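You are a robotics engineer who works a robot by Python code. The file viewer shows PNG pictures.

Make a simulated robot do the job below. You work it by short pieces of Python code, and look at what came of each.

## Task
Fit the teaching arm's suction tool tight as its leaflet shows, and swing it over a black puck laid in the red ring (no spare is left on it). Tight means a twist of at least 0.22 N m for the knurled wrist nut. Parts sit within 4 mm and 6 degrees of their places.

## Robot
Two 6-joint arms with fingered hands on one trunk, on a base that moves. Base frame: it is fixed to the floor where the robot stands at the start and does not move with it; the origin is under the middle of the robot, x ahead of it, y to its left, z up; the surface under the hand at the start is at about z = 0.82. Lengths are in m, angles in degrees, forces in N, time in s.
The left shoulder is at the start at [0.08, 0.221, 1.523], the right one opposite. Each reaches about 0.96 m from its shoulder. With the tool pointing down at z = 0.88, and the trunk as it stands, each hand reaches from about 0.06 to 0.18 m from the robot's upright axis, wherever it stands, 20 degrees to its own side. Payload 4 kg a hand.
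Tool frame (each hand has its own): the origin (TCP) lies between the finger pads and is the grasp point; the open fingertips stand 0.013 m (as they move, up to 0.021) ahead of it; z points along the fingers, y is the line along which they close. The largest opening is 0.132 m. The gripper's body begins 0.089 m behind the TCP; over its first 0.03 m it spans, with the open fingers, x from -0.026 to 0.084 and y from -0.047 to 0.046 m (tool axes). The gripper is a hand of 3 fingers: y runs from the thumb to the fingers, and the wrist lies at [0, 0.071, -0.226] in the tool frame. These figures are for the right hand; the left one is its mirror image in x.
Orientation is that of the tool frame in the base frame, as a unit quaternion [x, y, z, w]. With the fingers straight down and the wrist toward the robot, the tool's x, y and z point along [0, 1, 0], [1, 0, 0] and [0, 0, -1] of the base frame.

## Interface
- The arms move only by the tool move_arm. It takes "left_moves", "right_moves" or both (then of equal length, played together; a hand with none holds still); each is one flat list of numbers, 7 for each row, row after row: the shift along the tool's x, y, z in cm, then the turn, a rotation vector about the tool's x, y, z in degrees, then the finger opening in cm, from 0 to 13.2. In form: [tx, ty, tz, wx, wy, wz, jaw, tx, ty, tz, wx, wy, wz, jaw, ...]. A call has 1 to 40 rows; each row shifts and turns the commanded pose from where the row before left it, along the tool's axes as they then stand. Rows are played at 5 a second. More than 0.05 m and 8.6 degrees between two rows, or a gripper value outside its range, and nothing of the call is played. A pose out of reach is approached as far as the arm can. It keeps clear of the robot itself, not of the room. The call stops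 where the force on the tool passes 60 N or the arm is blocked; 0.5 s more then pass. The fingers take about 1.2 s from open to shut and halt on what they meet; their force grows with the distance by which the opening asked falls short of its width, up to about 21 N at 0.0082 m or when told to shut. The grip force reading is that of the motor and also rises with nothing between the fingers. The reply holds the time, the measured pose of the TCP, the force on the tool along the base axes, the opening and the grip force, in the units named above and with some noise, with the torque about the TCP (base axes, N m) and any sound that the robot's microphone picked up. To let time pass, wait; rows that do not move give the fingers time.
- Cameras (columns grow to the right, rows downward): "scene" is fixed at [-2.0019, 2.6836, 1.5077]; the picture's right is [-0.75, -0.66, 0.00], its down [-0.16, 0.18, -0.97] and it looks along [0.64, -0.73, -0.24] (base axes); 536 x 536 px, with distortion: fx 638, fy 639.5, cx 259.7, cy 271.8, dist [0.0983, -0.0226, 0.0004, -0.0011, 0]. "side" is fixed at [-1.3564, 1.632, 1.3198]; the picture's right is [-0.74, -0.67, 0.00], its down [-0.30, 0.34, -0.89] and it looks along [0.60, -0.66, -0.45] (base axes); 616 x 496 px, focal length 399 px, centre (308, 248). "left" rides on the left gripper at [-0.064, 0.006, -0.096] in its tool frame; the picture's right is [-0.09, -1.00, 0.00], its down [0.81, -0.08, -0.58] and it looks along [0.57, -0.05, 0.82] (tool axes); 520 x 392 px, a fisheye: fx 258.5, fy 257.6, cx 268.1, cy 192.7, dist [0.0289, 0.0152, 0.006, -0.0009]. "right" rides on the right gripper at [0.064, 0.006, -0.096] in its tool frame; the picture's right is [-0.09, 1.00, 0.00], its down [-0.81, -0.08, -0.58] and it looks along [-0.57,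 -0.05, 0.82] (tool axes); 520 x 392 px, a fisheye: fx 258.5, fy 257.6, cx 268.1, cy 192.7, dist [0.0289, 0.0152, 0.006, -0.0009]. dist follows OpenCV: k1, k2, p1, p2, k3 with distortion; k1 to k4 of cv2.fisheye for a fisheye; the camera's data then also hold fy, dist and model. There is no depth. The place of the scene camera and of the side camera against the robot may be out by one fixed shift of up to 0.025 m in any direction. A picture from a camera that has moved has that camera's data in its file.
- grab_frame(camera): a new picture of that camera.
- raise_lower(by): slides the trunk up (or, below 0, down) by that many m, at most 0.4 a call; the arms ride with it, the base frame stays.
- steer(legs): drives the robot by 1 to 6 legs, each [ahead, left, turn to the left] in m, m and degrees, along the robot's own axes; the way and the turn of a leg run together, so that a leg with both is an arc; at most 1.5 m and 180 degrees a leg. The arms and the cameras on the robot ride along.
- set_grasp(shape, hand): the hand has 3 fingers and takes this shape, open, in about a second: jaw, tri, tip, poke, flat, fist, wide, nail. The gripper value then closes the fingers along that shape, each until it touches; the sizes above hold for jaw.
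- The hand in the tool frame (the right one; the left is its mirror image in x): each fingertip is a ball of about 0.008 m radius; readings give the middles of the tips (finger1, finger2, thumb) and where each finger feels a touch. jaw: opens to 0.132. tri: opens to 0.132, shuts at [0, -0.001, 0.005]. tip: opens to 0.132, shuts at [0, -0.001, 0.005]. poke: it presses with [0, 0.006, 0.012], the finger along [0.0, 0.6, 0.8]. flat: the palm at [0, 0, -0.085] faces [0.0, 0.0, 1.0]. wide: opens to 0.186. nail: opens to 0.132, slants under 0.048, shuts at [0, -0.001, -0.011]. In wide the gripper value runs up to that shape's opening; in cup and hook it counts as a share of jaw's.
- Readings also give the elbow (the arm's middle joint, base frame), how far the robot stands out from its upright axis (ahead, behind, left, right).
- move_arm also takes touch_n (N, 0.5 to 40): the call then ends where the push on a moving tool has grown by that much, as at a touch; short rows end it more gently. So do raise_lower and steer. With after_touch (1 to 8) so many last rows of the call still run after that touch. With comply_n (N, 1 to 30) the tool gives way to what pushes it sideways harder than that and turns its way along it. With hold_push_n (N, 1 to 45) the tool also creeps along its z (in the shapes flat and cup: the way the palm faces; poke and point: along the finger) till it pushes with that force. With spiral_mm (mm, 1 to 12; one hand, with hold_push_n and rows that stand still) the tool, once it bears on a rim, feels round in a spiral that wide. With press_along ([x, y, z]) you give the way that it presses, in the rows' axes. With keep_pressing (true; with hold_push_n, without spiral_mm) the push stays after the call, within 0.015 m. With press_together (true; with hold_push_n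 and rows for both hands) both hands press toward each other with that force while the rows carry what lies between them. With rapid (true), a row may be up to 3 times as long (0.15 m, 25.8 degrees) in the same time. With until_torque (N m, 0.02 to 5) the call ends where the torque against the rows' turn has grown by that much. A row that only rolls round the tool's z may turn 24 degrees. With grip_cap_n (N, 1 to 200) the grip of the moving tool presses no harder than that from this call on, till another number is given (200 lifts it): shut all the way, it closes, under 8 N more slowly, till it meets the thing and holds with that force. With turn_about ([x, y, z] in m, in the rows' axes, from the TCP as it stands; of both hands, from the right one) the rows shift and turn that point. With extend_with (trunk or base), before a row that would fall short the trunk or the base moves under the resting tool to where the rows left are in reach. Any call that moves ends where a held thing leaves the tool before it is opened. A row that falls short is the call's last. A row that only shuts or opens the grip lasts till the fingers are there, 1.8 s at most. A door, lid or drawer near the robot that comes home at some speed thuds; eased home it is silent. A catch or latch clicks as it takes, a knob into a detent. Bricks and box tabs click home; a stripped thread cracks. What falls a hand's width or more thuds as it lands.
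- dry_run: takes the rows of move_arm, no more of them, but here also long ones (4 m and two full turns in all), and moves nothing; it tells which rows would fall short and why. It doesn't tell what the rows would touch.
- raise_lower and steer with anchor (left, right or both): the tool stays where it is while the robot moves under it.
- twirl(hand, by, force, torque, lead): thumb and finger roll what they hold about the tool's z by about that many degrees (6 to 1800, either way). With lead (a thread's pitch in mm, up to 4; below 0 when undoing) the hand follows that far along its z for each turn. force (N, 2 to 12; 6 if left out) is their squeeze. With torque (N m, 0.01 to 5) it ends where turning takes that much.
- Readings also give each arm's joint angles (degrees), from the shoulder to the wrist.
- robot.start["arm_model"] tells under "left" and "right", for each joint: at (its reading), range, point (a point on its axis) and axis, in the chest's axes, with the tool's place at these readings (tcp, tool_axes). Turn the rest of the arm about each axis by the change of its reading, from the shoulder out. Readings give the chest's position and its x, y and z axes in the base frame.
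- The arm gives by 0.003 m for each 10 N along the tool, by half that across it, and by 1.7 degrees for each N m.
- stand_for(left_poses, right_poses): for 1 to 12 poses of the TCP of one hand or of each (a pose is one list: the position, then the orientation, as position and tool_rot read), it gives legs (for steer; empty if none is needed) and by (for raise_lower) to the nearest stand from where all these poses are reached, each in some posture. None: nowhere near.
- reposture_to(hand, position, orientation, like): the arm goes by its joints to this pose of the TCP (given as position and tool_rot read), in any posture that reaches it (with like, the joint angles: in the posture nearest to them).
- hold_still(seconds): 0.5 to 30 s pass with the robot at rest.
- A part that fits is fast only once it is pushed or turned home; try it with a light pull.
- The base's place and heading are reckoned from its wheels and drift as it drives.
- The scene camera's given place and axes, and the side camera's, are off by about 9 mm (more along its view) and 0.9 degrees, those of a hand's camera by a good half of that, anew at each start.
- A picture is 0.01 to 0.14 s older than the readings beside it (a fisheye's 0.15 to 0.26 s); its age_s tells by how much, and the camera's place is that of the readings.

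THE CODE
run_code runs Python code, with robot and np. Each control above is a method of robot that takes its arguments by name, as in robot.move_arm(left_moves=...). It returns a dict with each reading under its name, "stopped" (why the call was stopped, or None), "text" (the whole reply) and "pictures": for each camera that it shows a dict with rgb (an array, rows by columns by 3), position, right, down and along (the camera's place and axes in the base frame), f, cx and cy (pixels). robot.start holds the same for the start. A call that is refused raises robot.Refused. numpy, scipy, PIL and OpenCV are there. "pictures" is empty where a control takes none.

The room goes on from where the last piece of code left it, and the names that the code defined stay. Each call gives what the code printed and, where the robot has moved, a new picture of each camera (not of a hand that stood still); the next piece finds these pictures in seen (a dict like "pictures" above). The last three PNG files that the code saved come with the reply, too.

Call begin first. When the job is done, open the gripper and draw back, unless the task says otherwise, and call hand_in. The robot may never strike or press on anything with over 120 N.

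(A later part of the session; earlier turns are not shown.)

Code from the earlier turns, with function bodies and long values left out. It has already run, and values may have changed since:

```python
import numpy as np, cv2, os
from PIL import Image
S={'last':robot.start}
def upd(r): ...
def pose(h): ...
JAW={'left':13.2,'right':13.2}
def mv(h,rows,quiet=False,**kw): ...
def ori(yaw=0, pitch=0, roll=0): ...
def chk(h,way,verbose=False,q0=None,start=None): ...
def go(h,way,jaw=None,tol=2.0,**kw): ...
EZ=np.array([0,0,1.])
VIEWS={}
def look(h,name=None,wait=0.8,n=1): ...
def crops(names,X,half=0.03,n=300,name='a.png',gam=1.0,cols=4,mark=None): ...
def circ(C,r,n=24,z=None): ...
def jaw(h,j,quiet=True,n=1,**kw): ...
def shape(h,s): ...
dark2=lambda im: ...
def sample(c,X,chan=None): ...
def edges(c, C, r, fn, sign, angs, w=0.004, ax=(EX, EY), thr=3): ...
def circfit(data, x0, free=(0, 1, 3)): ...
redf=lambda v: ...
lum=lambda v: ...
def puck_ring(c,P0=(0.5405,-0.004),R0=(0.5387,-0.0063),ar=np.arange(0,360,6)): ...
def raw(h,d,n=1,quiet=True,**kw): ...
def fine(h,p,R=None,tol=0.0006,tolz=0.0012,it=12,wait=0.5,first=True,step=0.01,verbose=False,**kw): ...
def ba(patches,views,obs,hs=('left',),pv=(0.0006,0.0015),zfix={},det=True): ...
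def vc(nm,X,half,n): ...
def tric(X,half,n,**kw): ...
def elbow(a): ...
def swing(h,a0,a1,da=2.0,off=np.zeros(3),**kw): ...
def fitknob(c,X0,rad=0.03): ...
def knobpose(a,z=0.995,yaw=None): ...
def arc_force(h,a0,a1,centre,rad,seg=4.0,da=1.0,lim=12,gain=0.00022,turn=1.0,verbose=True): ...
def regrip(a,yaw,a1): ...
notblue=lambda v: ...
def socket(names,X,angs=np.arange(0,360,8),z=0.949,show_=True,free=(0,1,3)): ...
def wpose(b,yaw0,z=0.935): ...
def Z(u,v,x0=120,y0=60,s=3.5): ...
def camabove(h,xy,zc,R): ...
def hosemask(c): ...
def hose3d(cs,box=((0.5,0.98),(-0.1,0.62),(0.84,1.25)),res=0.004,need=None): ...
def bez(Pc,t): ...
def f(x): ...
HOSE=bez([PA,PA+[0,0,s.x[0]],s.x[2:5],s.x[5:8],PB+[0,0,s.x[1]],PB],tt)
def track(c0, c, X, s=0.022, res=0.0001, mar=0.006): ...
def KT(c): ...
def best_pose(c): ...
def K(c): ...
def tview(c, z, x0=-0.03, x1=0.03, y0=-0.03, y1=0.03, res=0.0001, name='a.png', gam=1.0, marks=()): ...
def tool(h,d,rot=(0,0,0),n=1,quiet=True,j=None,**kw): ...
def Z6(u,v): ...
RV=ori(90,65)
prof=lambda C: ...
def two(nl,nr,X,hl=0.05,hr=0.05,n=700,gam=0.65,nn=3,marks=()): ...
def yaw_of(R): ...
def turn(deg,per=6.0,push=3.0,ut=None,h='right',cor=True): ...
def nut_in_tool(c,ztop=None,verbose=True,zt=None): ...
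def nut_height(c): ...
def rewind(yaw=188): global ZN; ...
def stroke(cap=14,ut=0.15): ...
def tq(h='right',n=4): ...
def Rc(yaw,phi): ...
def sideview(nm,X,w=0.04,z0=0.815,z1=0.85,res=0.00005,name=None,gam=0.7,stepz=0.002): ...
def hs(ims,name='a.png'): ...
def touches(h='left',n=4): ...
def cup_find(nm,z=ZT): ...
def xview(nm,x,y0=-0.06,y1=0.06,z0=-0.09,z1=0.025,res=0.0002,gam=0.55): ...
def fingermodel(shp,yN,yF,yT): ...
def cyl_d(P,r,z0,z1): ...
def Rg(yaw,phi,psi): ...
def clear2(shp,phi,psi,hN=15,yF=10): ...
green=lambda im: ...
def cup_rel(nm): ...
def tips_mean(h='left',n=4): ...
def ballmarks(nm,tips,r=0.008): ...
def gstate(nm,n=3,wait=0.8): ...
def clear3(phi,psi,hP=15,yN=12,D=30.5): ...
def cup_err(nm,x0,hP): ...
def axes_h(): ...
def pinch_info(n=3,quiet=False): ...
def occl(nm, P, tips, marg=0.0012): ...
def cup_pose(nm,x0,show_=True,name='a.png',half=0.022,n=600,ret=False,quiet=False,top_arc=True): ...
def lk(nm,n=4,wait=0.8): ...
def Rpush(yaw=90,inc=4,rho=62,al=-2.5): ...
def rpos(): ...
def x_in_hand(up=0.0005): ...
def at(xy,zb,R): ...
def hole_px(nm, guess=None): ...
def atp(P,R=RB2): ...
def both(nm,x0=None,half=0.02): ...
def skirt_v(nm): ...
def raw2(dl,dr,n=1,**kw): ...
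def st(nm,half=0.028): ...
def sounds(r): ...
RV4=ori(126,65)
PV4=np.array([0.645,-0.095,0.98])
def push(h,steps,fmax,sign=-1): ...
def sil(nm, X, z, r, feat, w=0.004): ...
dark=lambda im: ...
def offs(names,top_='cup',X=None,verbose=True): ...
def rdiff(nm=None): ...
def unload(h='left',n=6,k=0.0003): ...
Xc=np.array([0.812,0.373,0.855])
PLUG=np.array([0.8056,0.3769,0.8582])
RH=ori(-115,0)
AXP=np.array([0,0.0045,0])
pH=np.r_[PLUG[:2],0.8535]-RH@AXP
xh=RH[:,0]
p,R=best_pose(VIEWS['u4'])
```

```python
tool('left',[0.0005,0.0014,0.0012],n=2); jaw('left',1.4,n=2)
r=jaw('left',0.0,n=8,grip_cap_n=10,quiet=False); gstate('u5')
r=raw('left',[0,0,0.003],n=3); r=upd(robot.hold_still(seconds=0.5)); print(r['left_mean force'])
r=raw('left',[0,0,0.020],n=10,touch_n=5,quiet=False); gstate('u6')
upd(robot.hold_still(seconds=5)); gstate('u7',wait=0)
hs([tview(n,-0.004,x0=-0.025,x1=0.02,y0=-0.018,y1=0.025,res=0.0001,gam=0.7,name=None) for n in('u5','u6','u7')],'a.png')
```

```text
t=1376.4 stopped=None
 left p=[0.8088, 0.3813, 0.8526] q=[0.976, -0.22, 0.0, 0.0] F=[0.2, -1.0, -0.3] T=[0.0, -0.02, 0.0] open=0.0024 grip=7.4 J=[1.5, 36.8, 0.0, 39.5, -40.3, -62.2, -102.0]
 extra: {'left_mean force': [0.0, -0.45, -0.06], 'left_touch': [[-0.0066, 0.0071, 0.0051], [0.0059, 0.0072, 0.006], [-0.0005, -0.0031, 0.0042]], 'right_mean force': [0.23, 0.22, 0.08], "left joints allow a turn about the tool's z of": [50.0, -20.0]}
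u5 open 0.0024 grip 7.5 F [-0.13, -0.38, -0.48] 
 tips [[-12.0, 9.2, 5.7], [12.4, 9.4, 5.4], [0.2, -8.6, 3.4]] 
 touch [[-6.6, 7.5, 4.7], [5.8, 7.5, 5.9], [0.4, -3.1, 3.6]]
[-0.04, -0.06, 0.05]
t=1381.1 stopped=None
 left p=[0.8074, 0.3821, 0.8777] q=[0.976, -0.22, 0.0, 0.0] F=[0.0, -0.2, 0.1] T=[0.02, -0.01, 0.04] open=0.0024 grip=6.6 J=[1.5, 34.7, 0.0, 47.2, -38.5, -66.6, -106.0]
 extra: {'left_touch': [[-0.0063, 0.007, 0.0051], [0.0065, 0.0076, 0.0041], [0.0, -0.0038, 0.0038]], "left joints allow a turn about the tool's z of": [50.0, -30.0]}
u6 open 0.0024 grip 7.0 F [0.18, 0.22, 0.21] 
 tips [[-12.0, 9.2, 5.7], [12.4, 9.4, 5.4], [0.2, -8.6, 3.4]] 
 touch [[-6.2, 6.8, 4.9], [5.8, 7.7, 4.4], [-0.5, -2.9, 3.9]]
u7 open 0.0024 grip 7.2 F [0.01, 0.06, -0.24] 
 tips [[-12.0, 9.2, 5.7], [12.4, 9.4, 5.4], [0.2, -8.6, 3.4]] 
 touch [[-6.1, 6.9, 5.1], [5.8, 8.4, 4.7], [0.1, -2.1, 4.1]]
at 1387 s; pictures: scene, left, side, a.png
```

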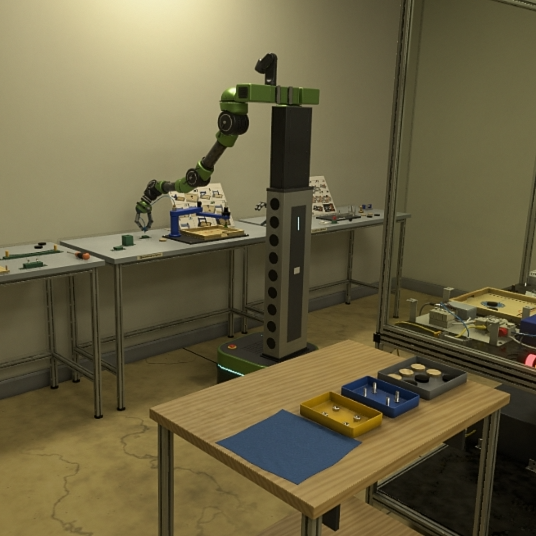

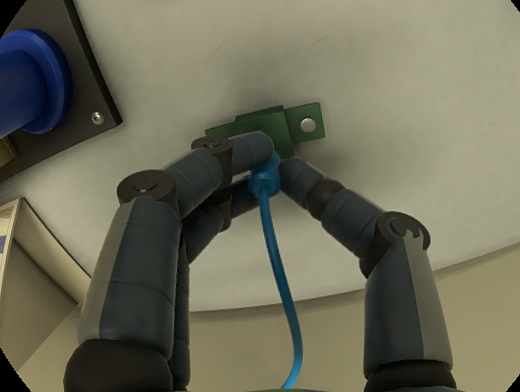

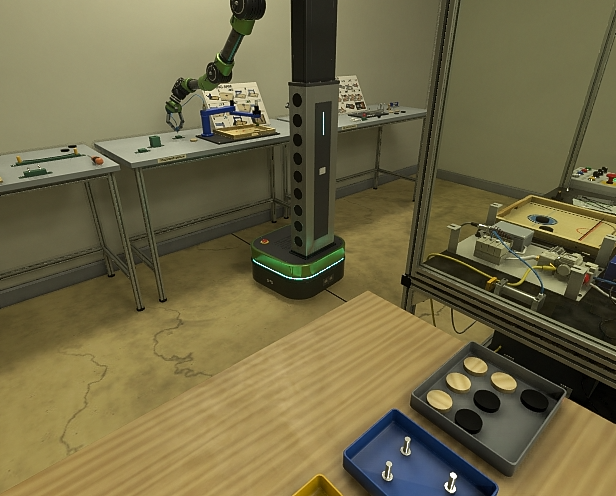

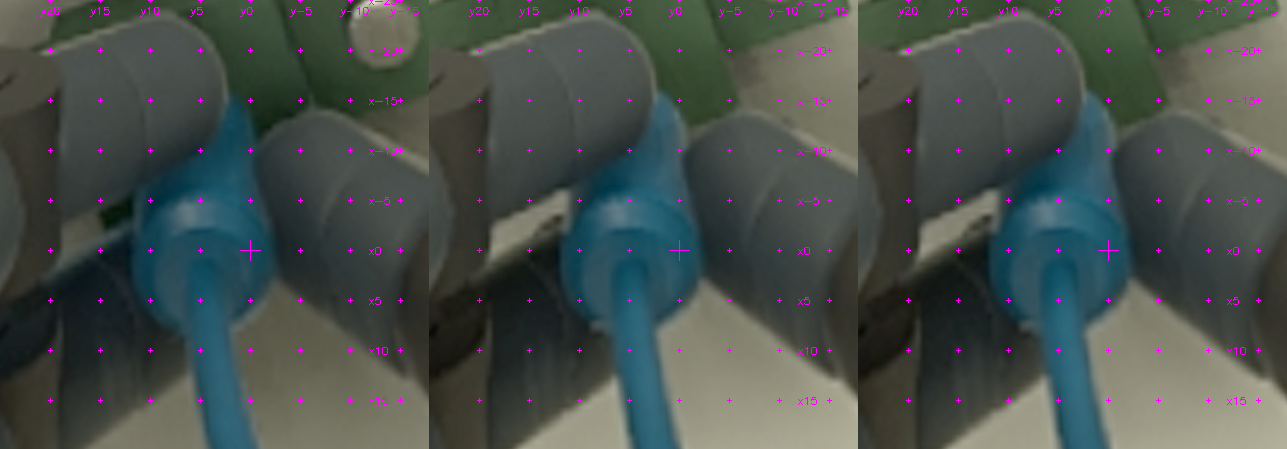

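```python
go('left',[(np.array([0.80,0.39,0.93]),RH),(np.array([0.73,0.43,0.96]),RH)],step=0.014,quiet=True)
r=upd(robot.raise_lower(by=0.108)); print(r['chest position'],r['left_position'],r['right_position'],r['stopped'],r['trunk travel left (down, up)'])
FT=np.array([0.5398,-0.0078,1.0243]); RS=ori(-138,0); AXP=np.array([0,0.0045,0])
pS=np.r_[FT[:2],1.07]-RS@AXP
WAY=[(np.array([0.60,0.40,1.065]),ori(-122,0)),(np.array([0.53,0.27,1.07]),ori(-130,0)),(np.array([0.53,0.10,1.072]),RS),(pS,RS)]
print(chk('left',WAY))
go('left',WAY[:2],step=0.014,quiet=True)
gstate('v0',wait=1.0); look('right','v0r',n=2,wait=0)
r=robot.grab_frame(camera='side'); im=r['pictures']['side']['rgb']; Image.fromarray(cv2.resize(im[20:160,150:320],None,fx=6,fy=6,interpolation=cv2.INTER_CUBIC)).save('b.png')
tview('v0',-0.004,x0=-0.025,x1=0.02,y0=-0.018,y1=0.025,res=0.0001,gam=0.7);
```

```text
[0.1215, 0.0798, 1.5808] [0.7301, 0.4288, 1.066] [0.439, -0.1997, 1.0382] None [-0.836, 0.004]
[([5.9, -0.4, 0.0, 110.9, -30.6, -84.2, -132.2], 0), ([-16.6, -10.5, 0.0, 121.9, -36.1, -92.4, -121.4], 0), ([-41.5, 0.9, 0.0, 110.7, -40.7, -102.4, -109.0], 0), ([-50.3, 13.3, 0.0, 94.8, -41.6, -105.2, -100.3], 0)]
v0 open 0.0024 grip 7.0 F [0.02, -0.19, -0.17] 
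 tips [[-12.0, 9.2, 5.7], [12.4, 9.4, 5.4], [0.2, -8.6, 3.4]] 
 touch [[-6.3, 7.4, 5.2], [6.3, 6.6, 4.8], [0.0, -3.1, 3.9]]
at 1398 s; pictures: scene, right, left, side, b.png, a.png
```

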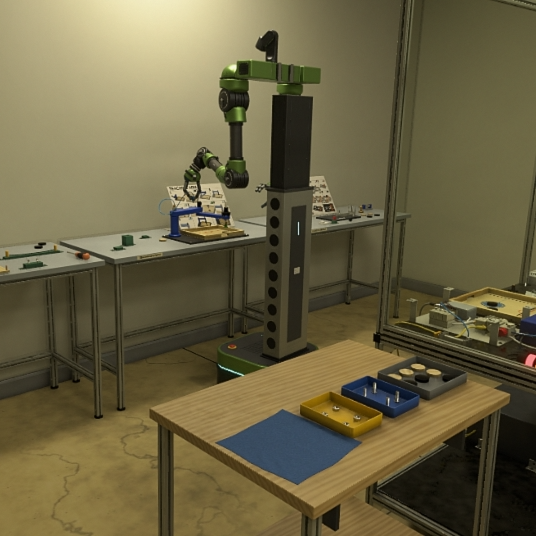

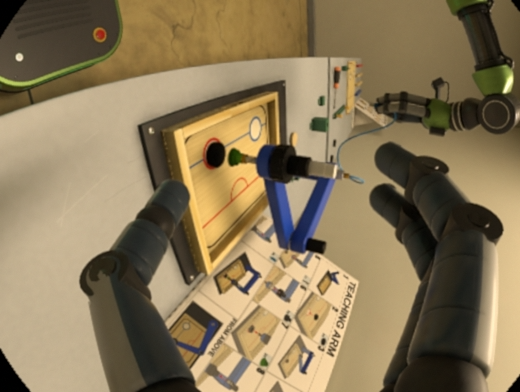

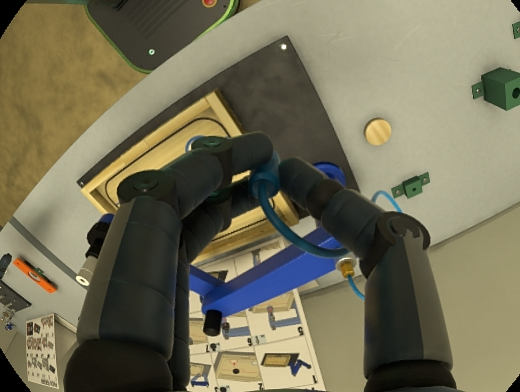

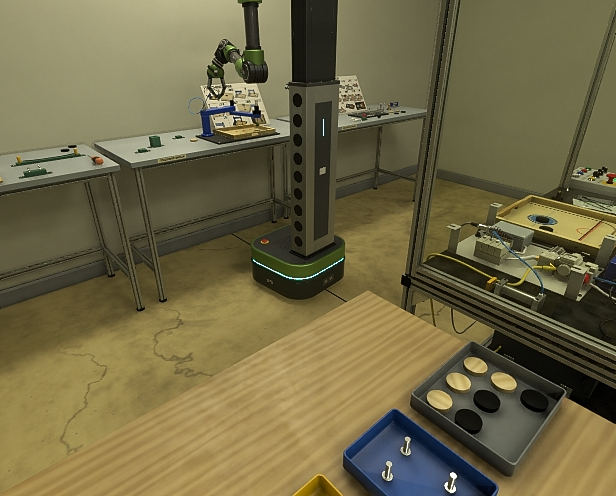

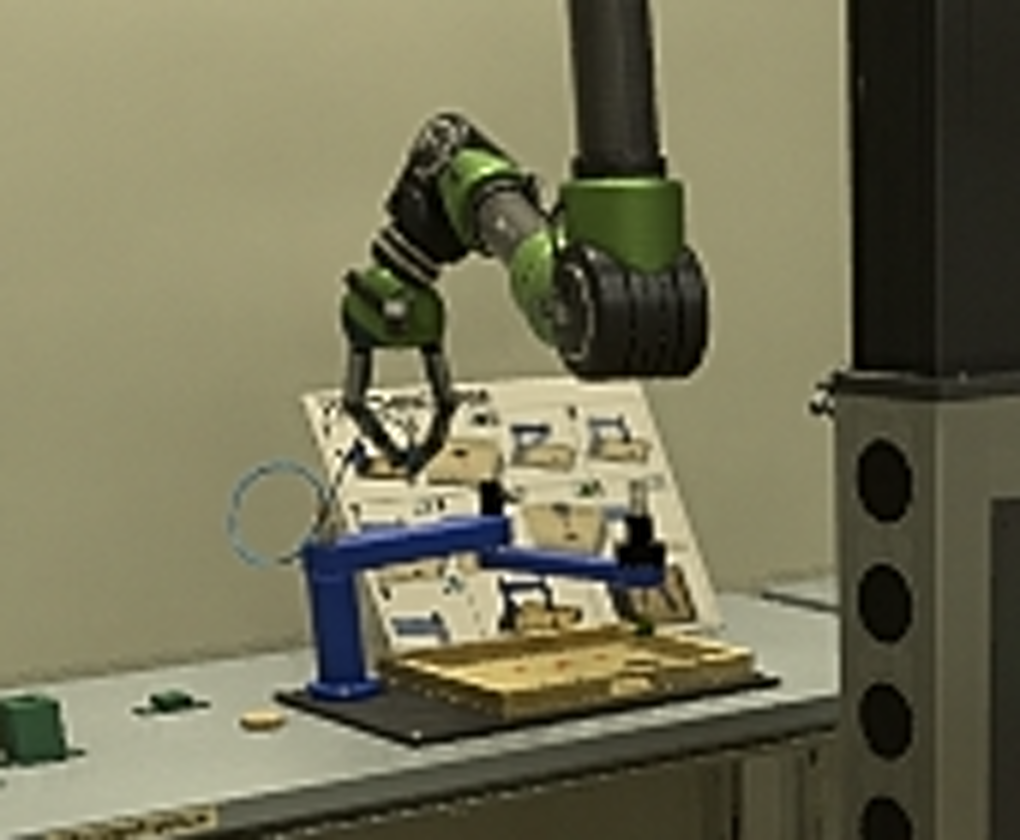

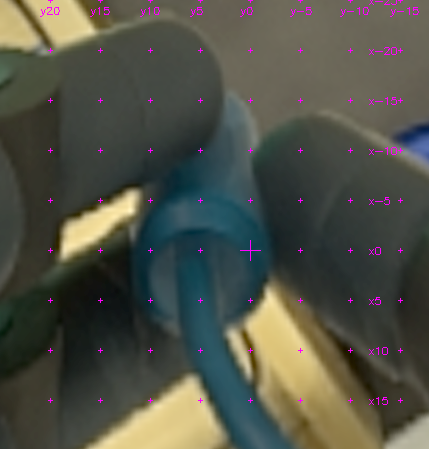

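```python
def sidecrop(n=4):
    im=np.mean([robot.grab_frame(camera='side')['pictures']['side']['rgb'] for i in range(n)],0).astype(np.uint8); return cv2.resize(im[60:145,175:285],None,fx=6,fy=6,interpolation=cv2.INTER_CUBIC)
jaw('right',13.2,n=3)
go('left',[(np.array([0.53,0.16,1.072]),ori(-135,0))],step=0.012,quiet=True); gstate('v1',wait=1.0); look('right','v1r',n=3,wait=0); s1=sidecrop()
go('left',[(np.array([0.535,0.07,1.072]),RS)],step=0.008,quiet=True,touch_n=3); gstate('v2',wait=1.0); look('right','v2r',n=3,wait=0); s2=sidecrop()
hs([s1,s2],'b.png')
crops(['v1r','v2r'],np.array([0.66,0.2,1.04]),0.14,650,gam=0.8);
```

```text
v1 open 0.0024 grip 7.7 F [0.09, -0.11, -0.05] 
 tips [[-12.0, 9.2, 5.7], [12.4, 9.4, 5.4], [0.2, -8.6, 3.4]] 
 touch [[-6.4, 7.3, 5.0], [6.5, 6.4, 5.4], [0.7, -3.0, 3.3]]
v2 open 0.0024 grip 7.0 F [-0.15, 0.3, 0.1] 
 tips [[-12.0, 9.2, 5.7], [12.4, 9.4, 5.4], [0.2, -8.6, 3.4]] 
 touch [[-7.1, 7.4, 5.4], [5.6, 6.3, 5.3], [-0.1, -2.3, 4.5]]
at 1409 s; pictures: scene, right, left, side, b.png, a.png
```

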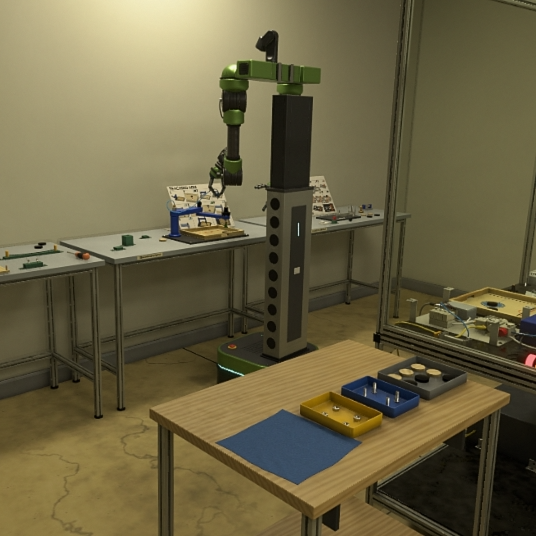

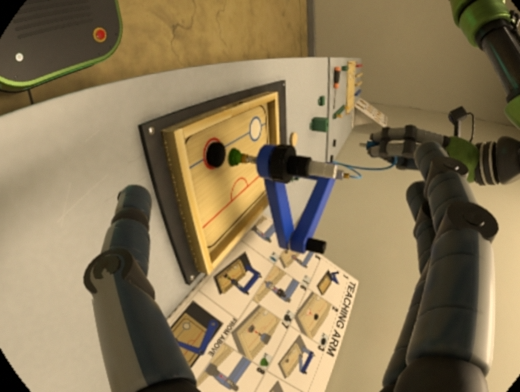

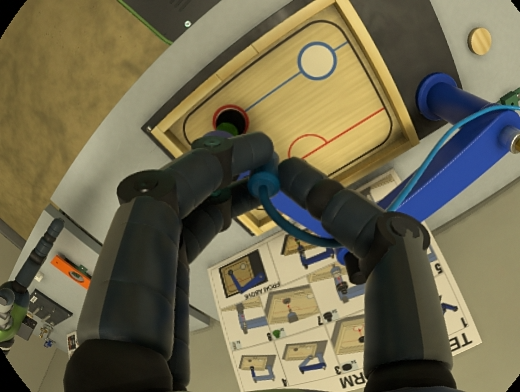

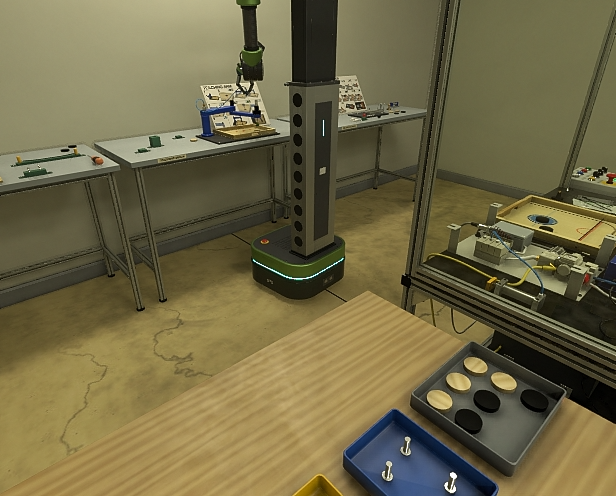

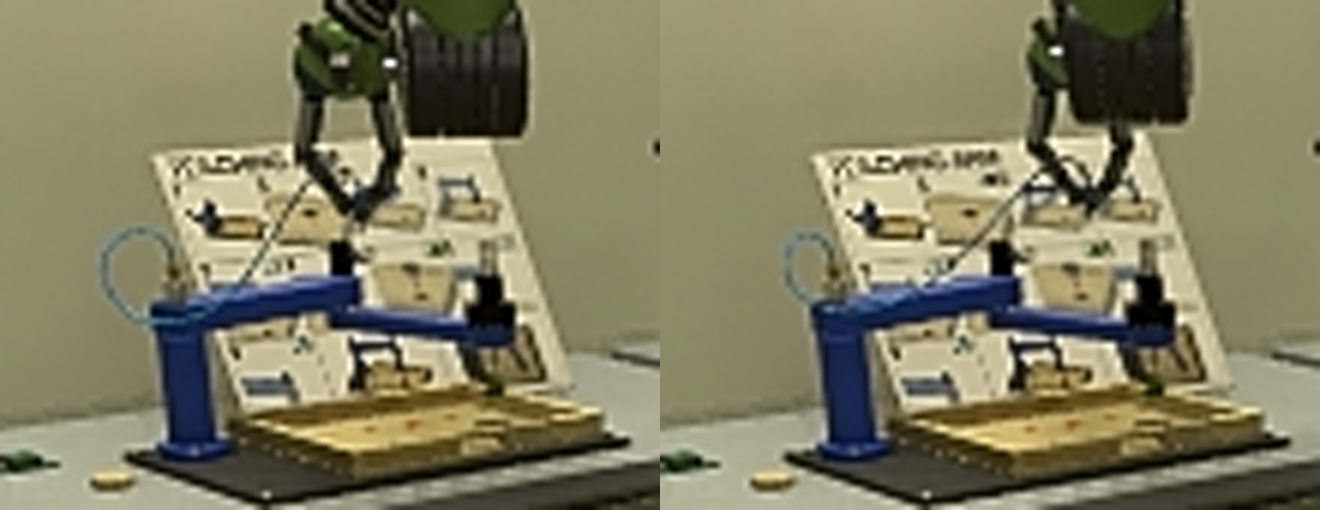

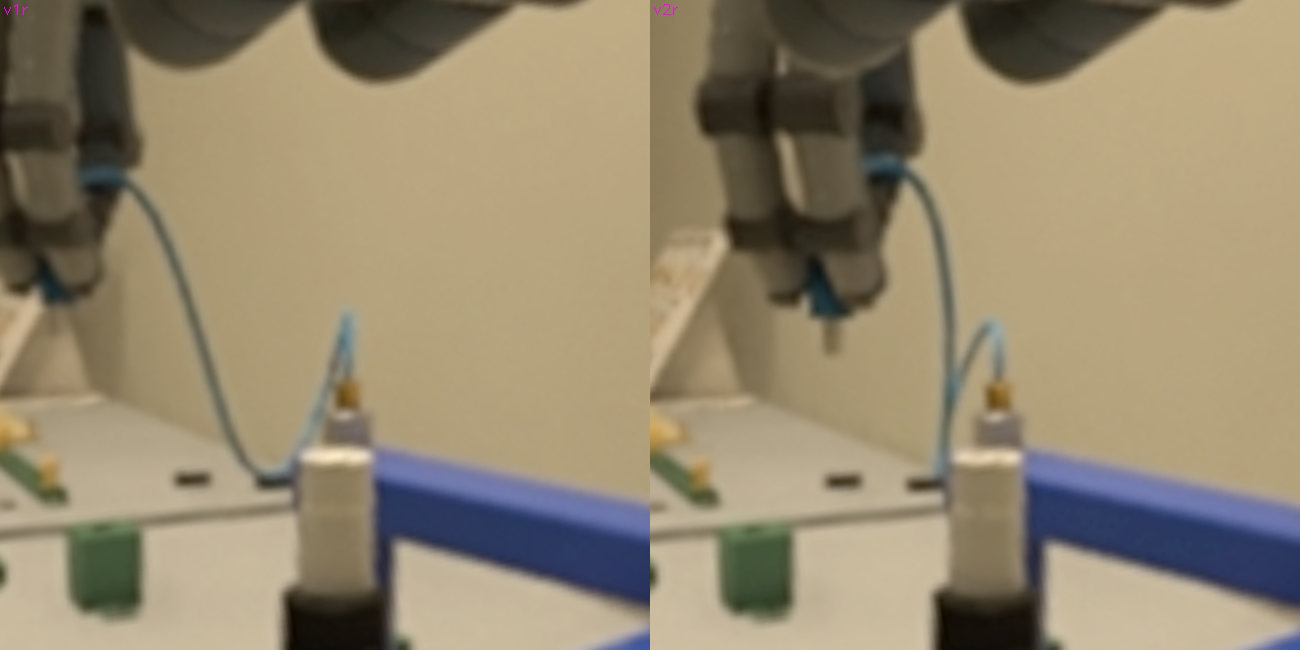

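```python
go('left',[(pS,RS)],step=0.008,quiet=True,touch_n=3); gstate('v3',wait=1.0); s1=sidecrop()
go('right',(np.array([0.455,-0.145,1.0]),RV),quiet=True)
two('v4','v4r',FT+[0,0,0.022],0.04,0.04,gam=0.8)
Image.fromarray(s1).save('b.png')
```

```text
v3 open 0.0024 grip 7.8 F [0.12, -0.07, 0.07] 
 tips [[-12.0, 9.2, 5.7], [12.4, 9.4, 5.4], [0.2, -8.6, 3.4]] 
 touch [[-5.9, 6.7, 5.2], [6.6, 7.3, 5.2], [0.3, -3.1, 3.8]]
L [ 0.5413 -0.0045  1.0697] [0.24, 0.14, -0.17] R [ 0.4539 -0.1426  1.    ] [0.03, 0.02, -0.02]
picture-right dirs L [-0.6865 -0.7271] R [ 0.8185 -0.5745] mm/px 0.114 0.114
at 1416 s; pictures: scene, right, left, side, a.png, b.png
```

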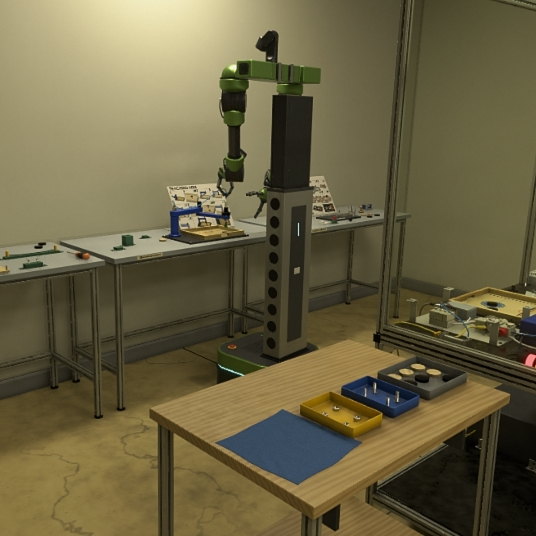

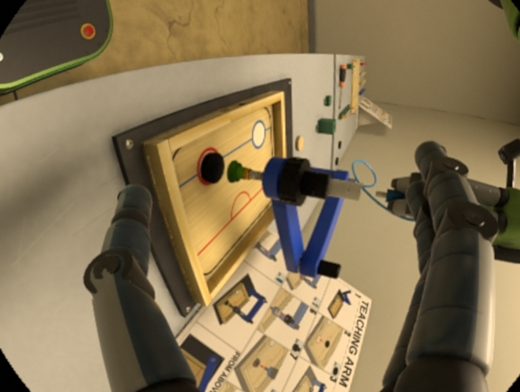

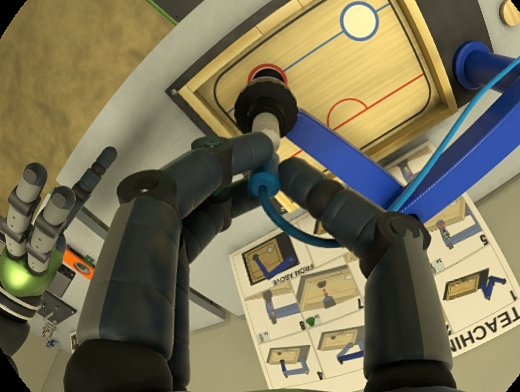

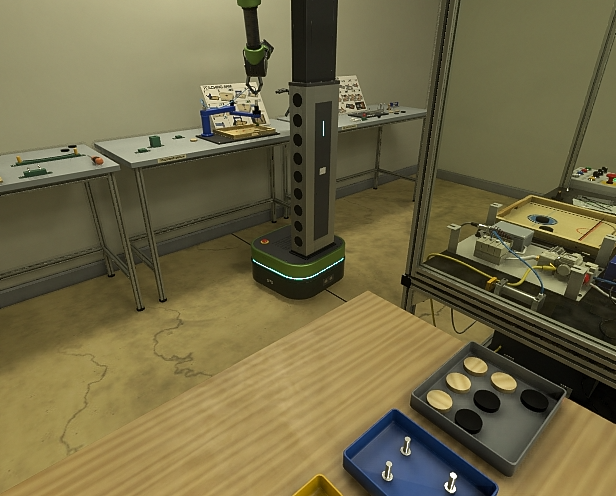

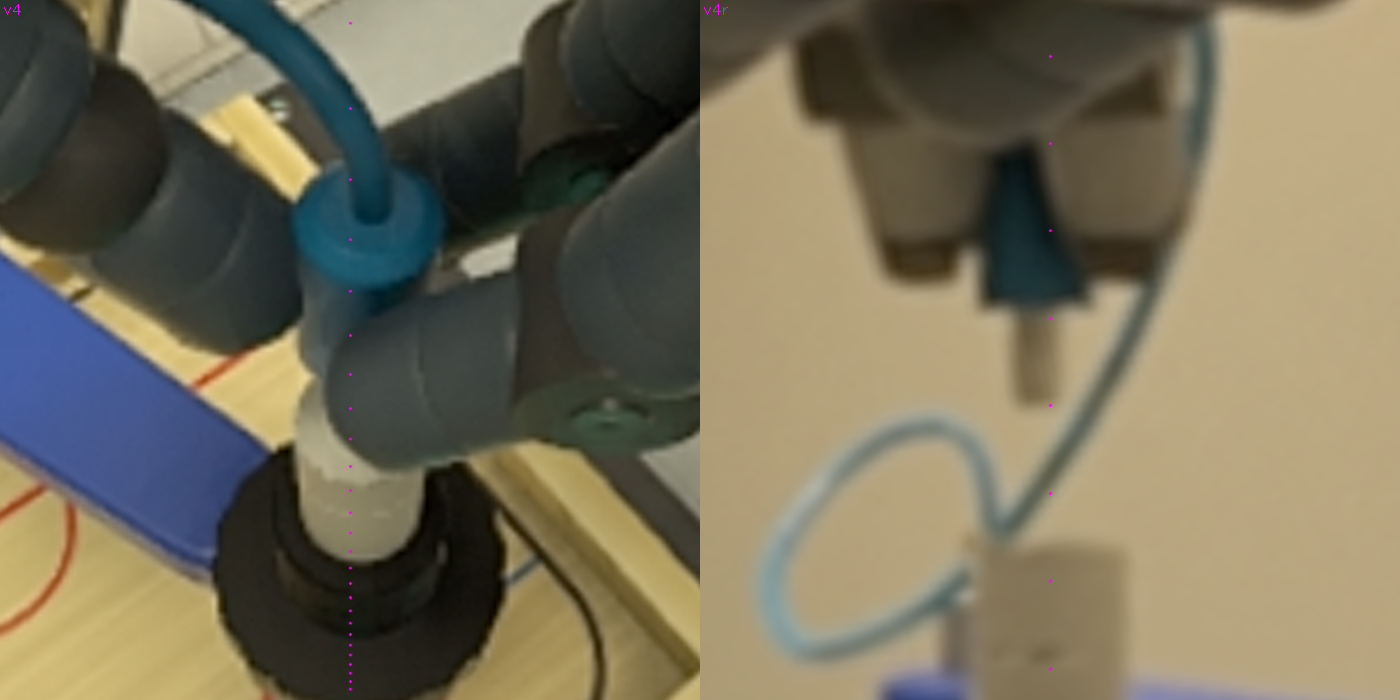

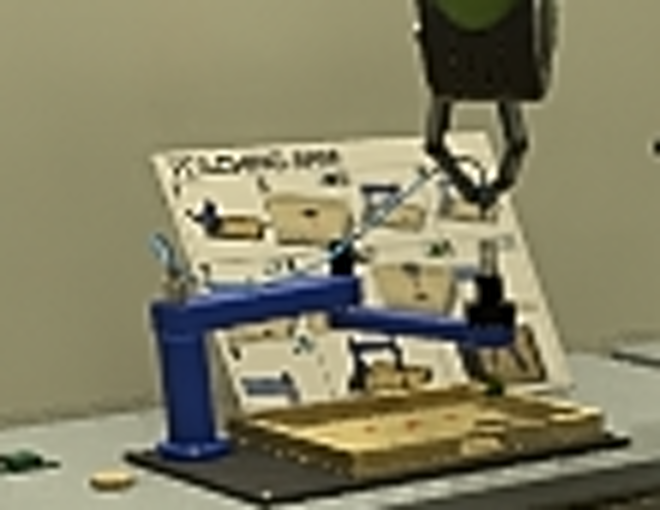

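```python
raw('left',[0.00155,-0.00146,-0.011],n=5)
look('right','v5a',n=3)
jaw('right',1.0,n=3)
go('right',[(np.array([0.55,-0.16,1.01]),ori(105,65)),(PV4+[-0.005,-0.005,0.03],RV4)],step=0.025,quiet=True)
two('v5','v5r',FT+[0,0,0.018],0.036,0.036,gam=0.8)
crops(['v5a'],FT+[0,0,0.018],0.036,700,'b.png',gam=0.8);
```

```text
L [ 0.5438 -0.0055  1.0589] [0.25, 0.03, 0.08] R [ 0.64   -0.099   1.0074] [-0.12, 0.22, 0.27]
picture-right dirs L [-0.6975 -0.7166] R [0.9026 0.4305] mm/px 0.103 0.103
at 1425 s; pictures: scene, right, left, side, a.png, b.png
```

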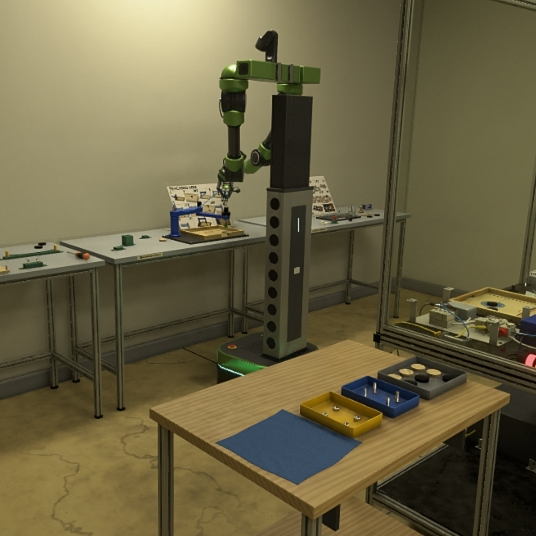

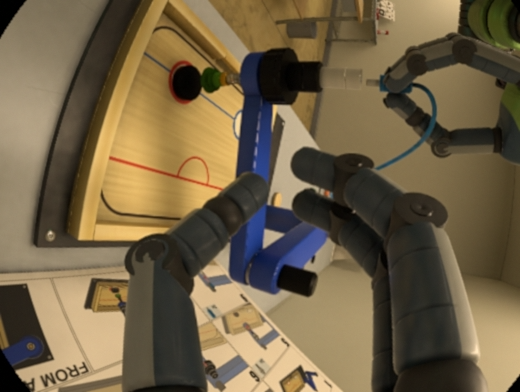

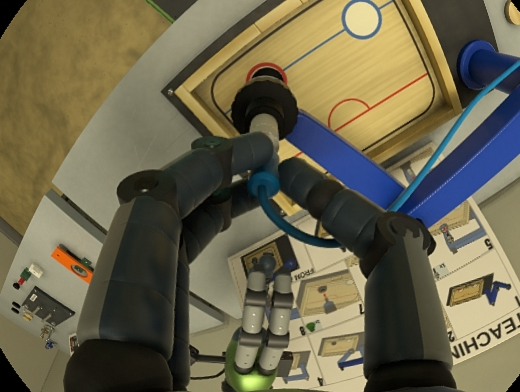

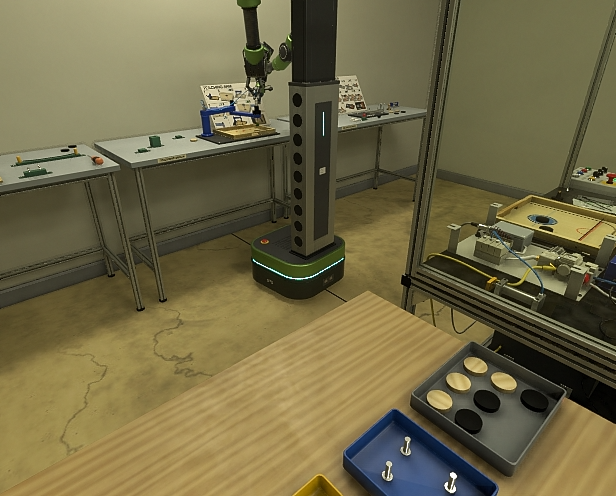

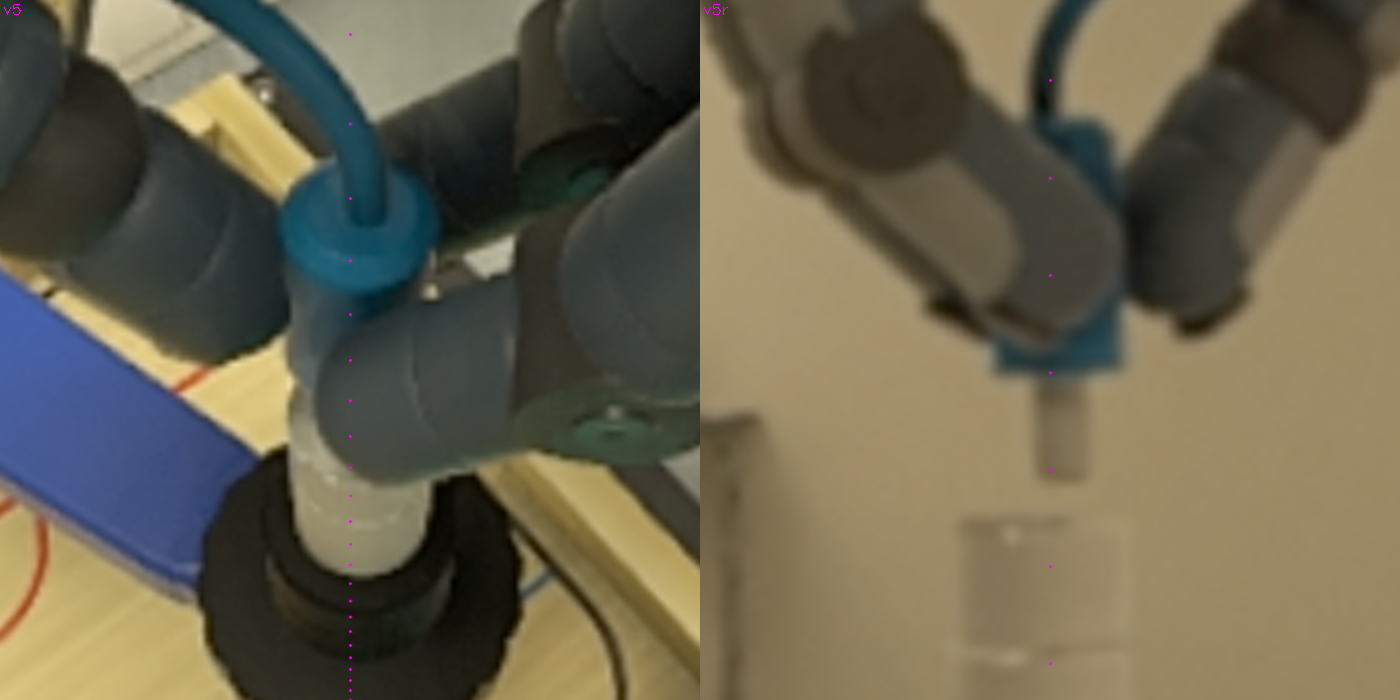

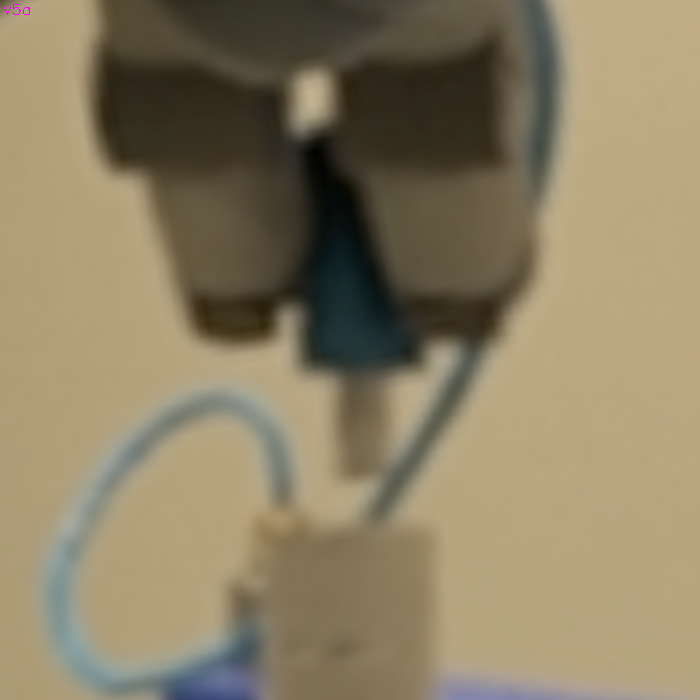

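```python
Rl=pose('left')[1]; lean=np.array([-0.78,-0.62,0]); rot=np.cross(lean,EZ)*2.2
mv('left',[[0,0,0]+list(Rl.T@rot/2)+[JAW['left']]]*2,quiet=True,turn_about=[0,0.0045,0.03])
raw('left',[-0.0015,-0.0005,-0.002],n=2)
two('v6','v6r',FT+[0,0,0.018],0.036,0.036,gam=0.8)
```

```text
L [ 0.5424 -0.006   1.0545] [0.05, 0.21, -0.15] R [ 0.6401 -0.099   1.0074] [-0.04, 0.18, -0.2]
picture-right dirs L [-0.7276 -0.686 ] R [0.902  0.4317] mm/px 0.103 0.103
at 1428 s; pictures: scene, left, side, a.png
```

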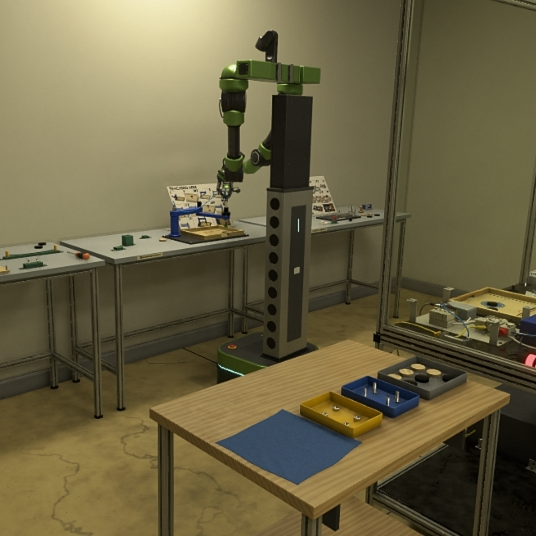

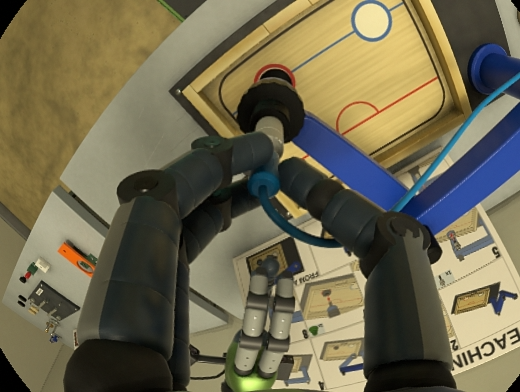

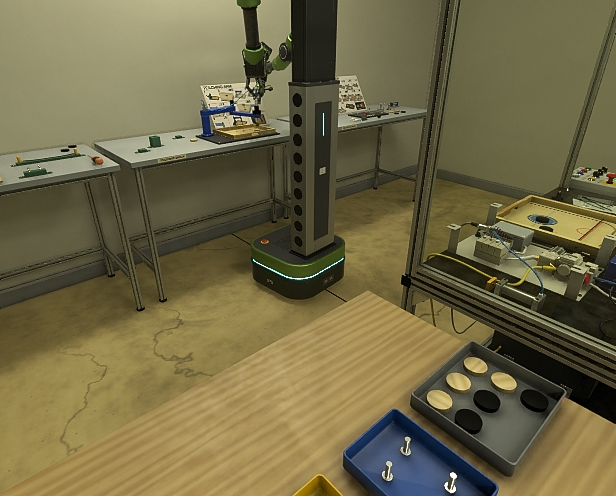

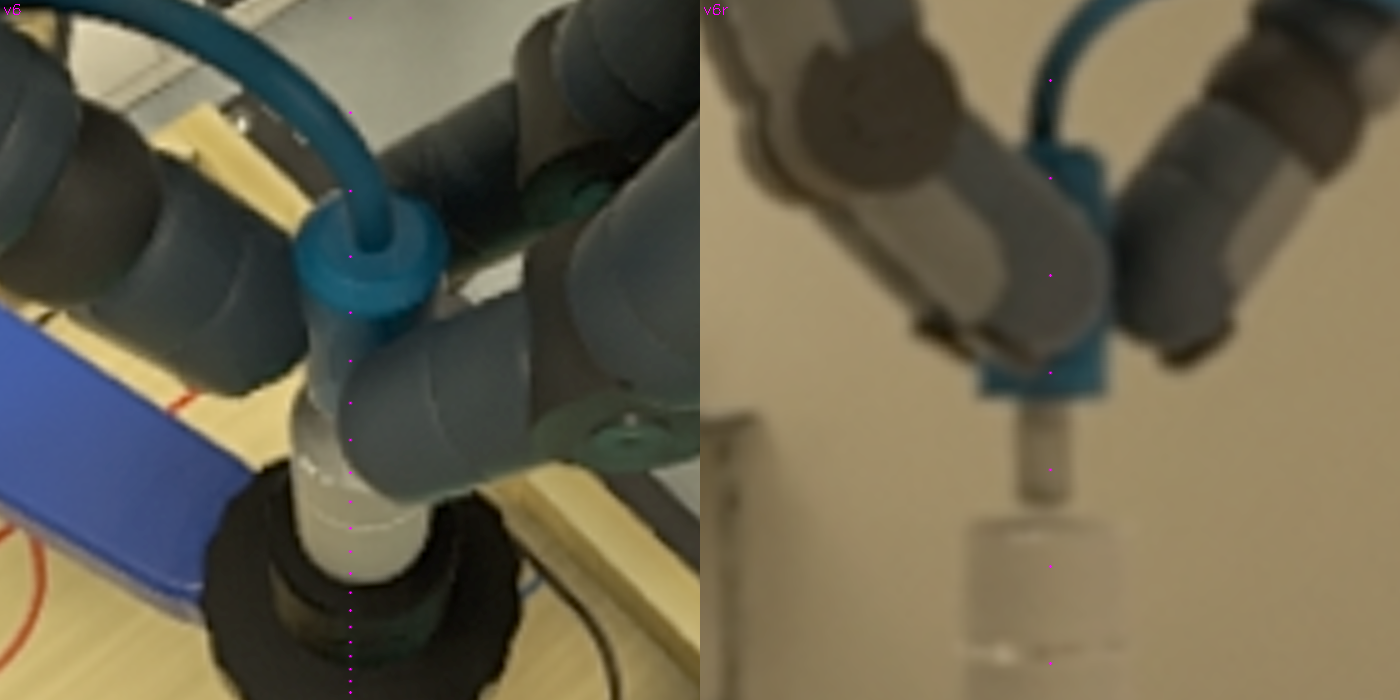

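```python
r=raw('left',[0,0,-0.009],n=18,touch_n=2.0,quiet=False)
two('v7','v7r',FT+[0,0,0.012],0.036,0.036,gam=0.8)
if not r['stopped']:
    push('left',[0.002,0.0015,0.001,0.001,0.001,0.001,0.001,0.001],5.5)
    lk('v8',n=3,wait=0); look('right','v8r',n=3,wait=0)
    crops(['v8','v8r'],FT+[0,0,0.012],0.036,700,'b.png',gam=0.8);
```

```text
t=1430.9 stopped=stopped in row 14 (left hand): the force on the tool changed by as much as was asked; the commanded pose now lies on the row's line, as far along as the tool got
 left p=[0.5422, -0.0062, 1.0512] q=[0.913, -0.408, -0.008, 0.018] F=[-0.8, -1.0, -0.8] T=[-0.02, -0.02, 0.01] open=0.0027 grip=8.3 J=[-49.7, 12.2, 0.0, 93.8, -39.0, -103.4, -98.9]
 extra: {'left_touch': [[-0.0069, 0.0062, 0.0054], [0.0062, 0.0056, 0.0051], [-0.0002, -0.0031, 0.0034]], "left joints allow a turn about the tool's z of": [70.0, -20.0], 'stopped in row 14 (left hand)': "the force on the tool changed by as much as was asked; the commanded pose now lies on the row's line, as far along as the tool got"}
L [ 0.5432 -0.0065  1.051 ] [-0.26, -0.32, -0.47] R [ 0.64   -0.099   1.0073] [0.04, -0.1, 0.05]
picture-right dirs L [-0.7305 -0.6829] R [0.9022 0.4313] mm/px 0.103 0.103
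at 1432 s; pictures: scene, left, side, a.png
```

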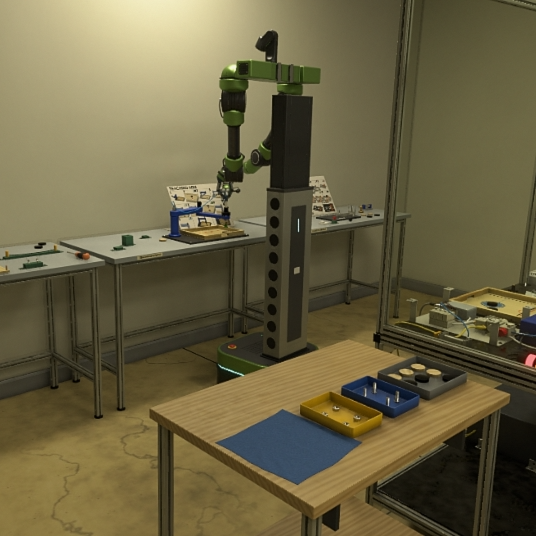

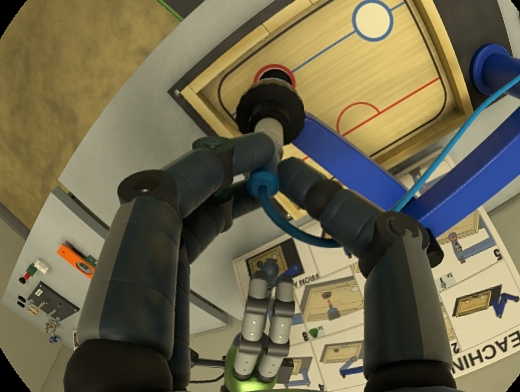

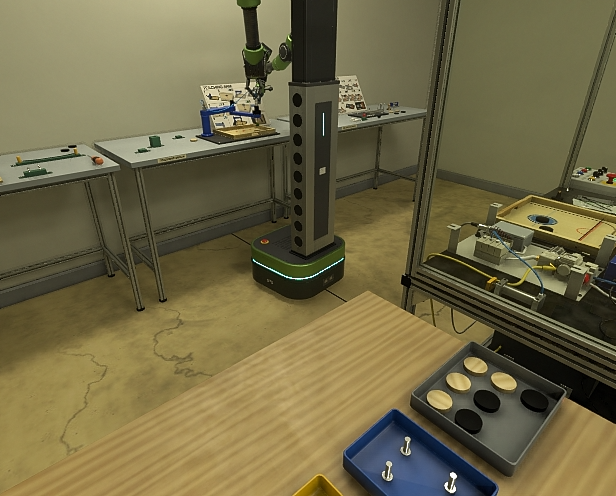

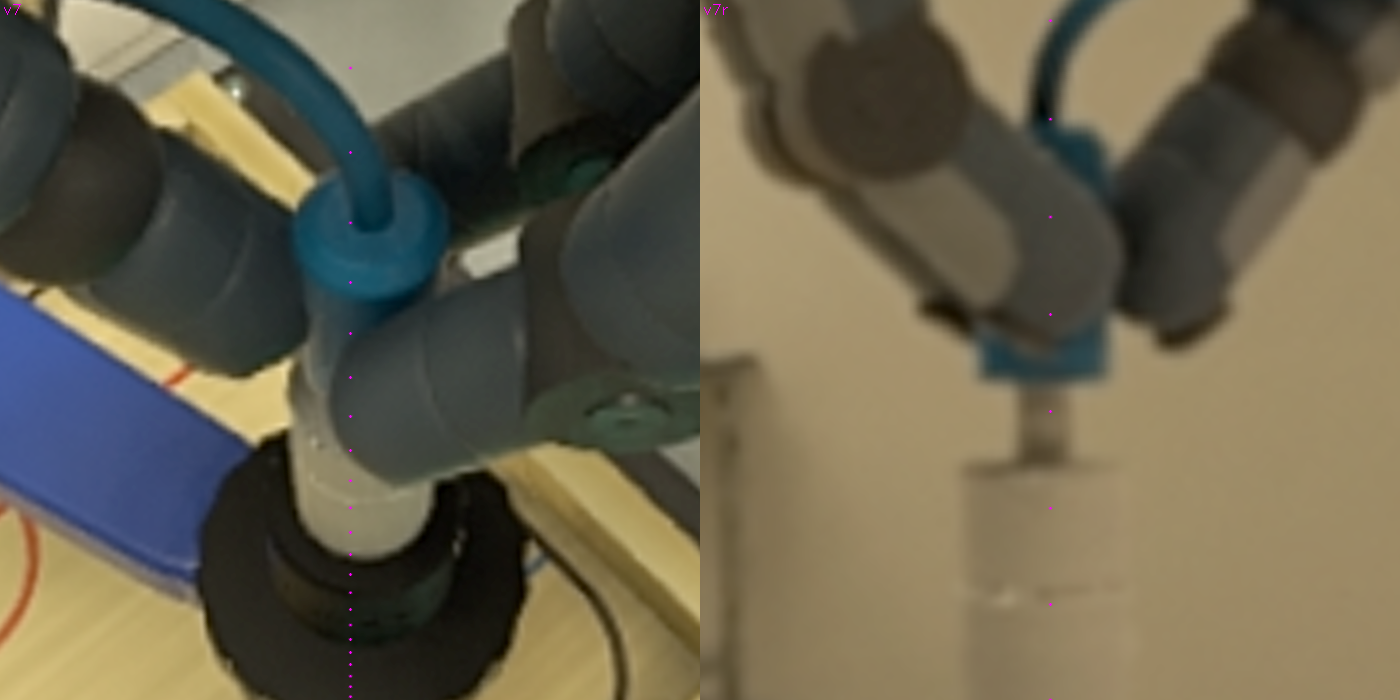

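```python
push('left',[0.001,0.001,0.001,0.001,0.001],2.5)
print(S['last']['left_fingertips'],S['last'].get('left_touch'))
two('v8','v8r',FT+[0,0,0.012],0.036,0.036,gam=0.8)
```

```text
[0.5425, -0.0063, 1.0511] [0.19, -0.21, 0.97] 8.8 {} {}
[0.5427, -0.0063, 1.0496] [0.21, -0.38, 2.7] 10.0 {} {}
[[-0.0116, 0.0085, 0.0052], [0.0111, 0.0076, 0.0048], [-0.0004, -0.0083, 0.0029]] [[-0.0066, 0.0058, 0.0049], [0.0068, 0.0061, 0.0047], [0.0009, -0.0031, 0.0047]]
L [ 0.5428 -0.0068  1.0501] [0.16, 0.35, 2.33] R [ 0.64   -0.099   1.0074] [0.19, 0.09, 0.07]
picture-right dirs L [-0.7248 -0.6889] R [0.9022 0.4313] mm/px 0.103 0.103
at 1435 s; pictures: scene, side, a.png
```

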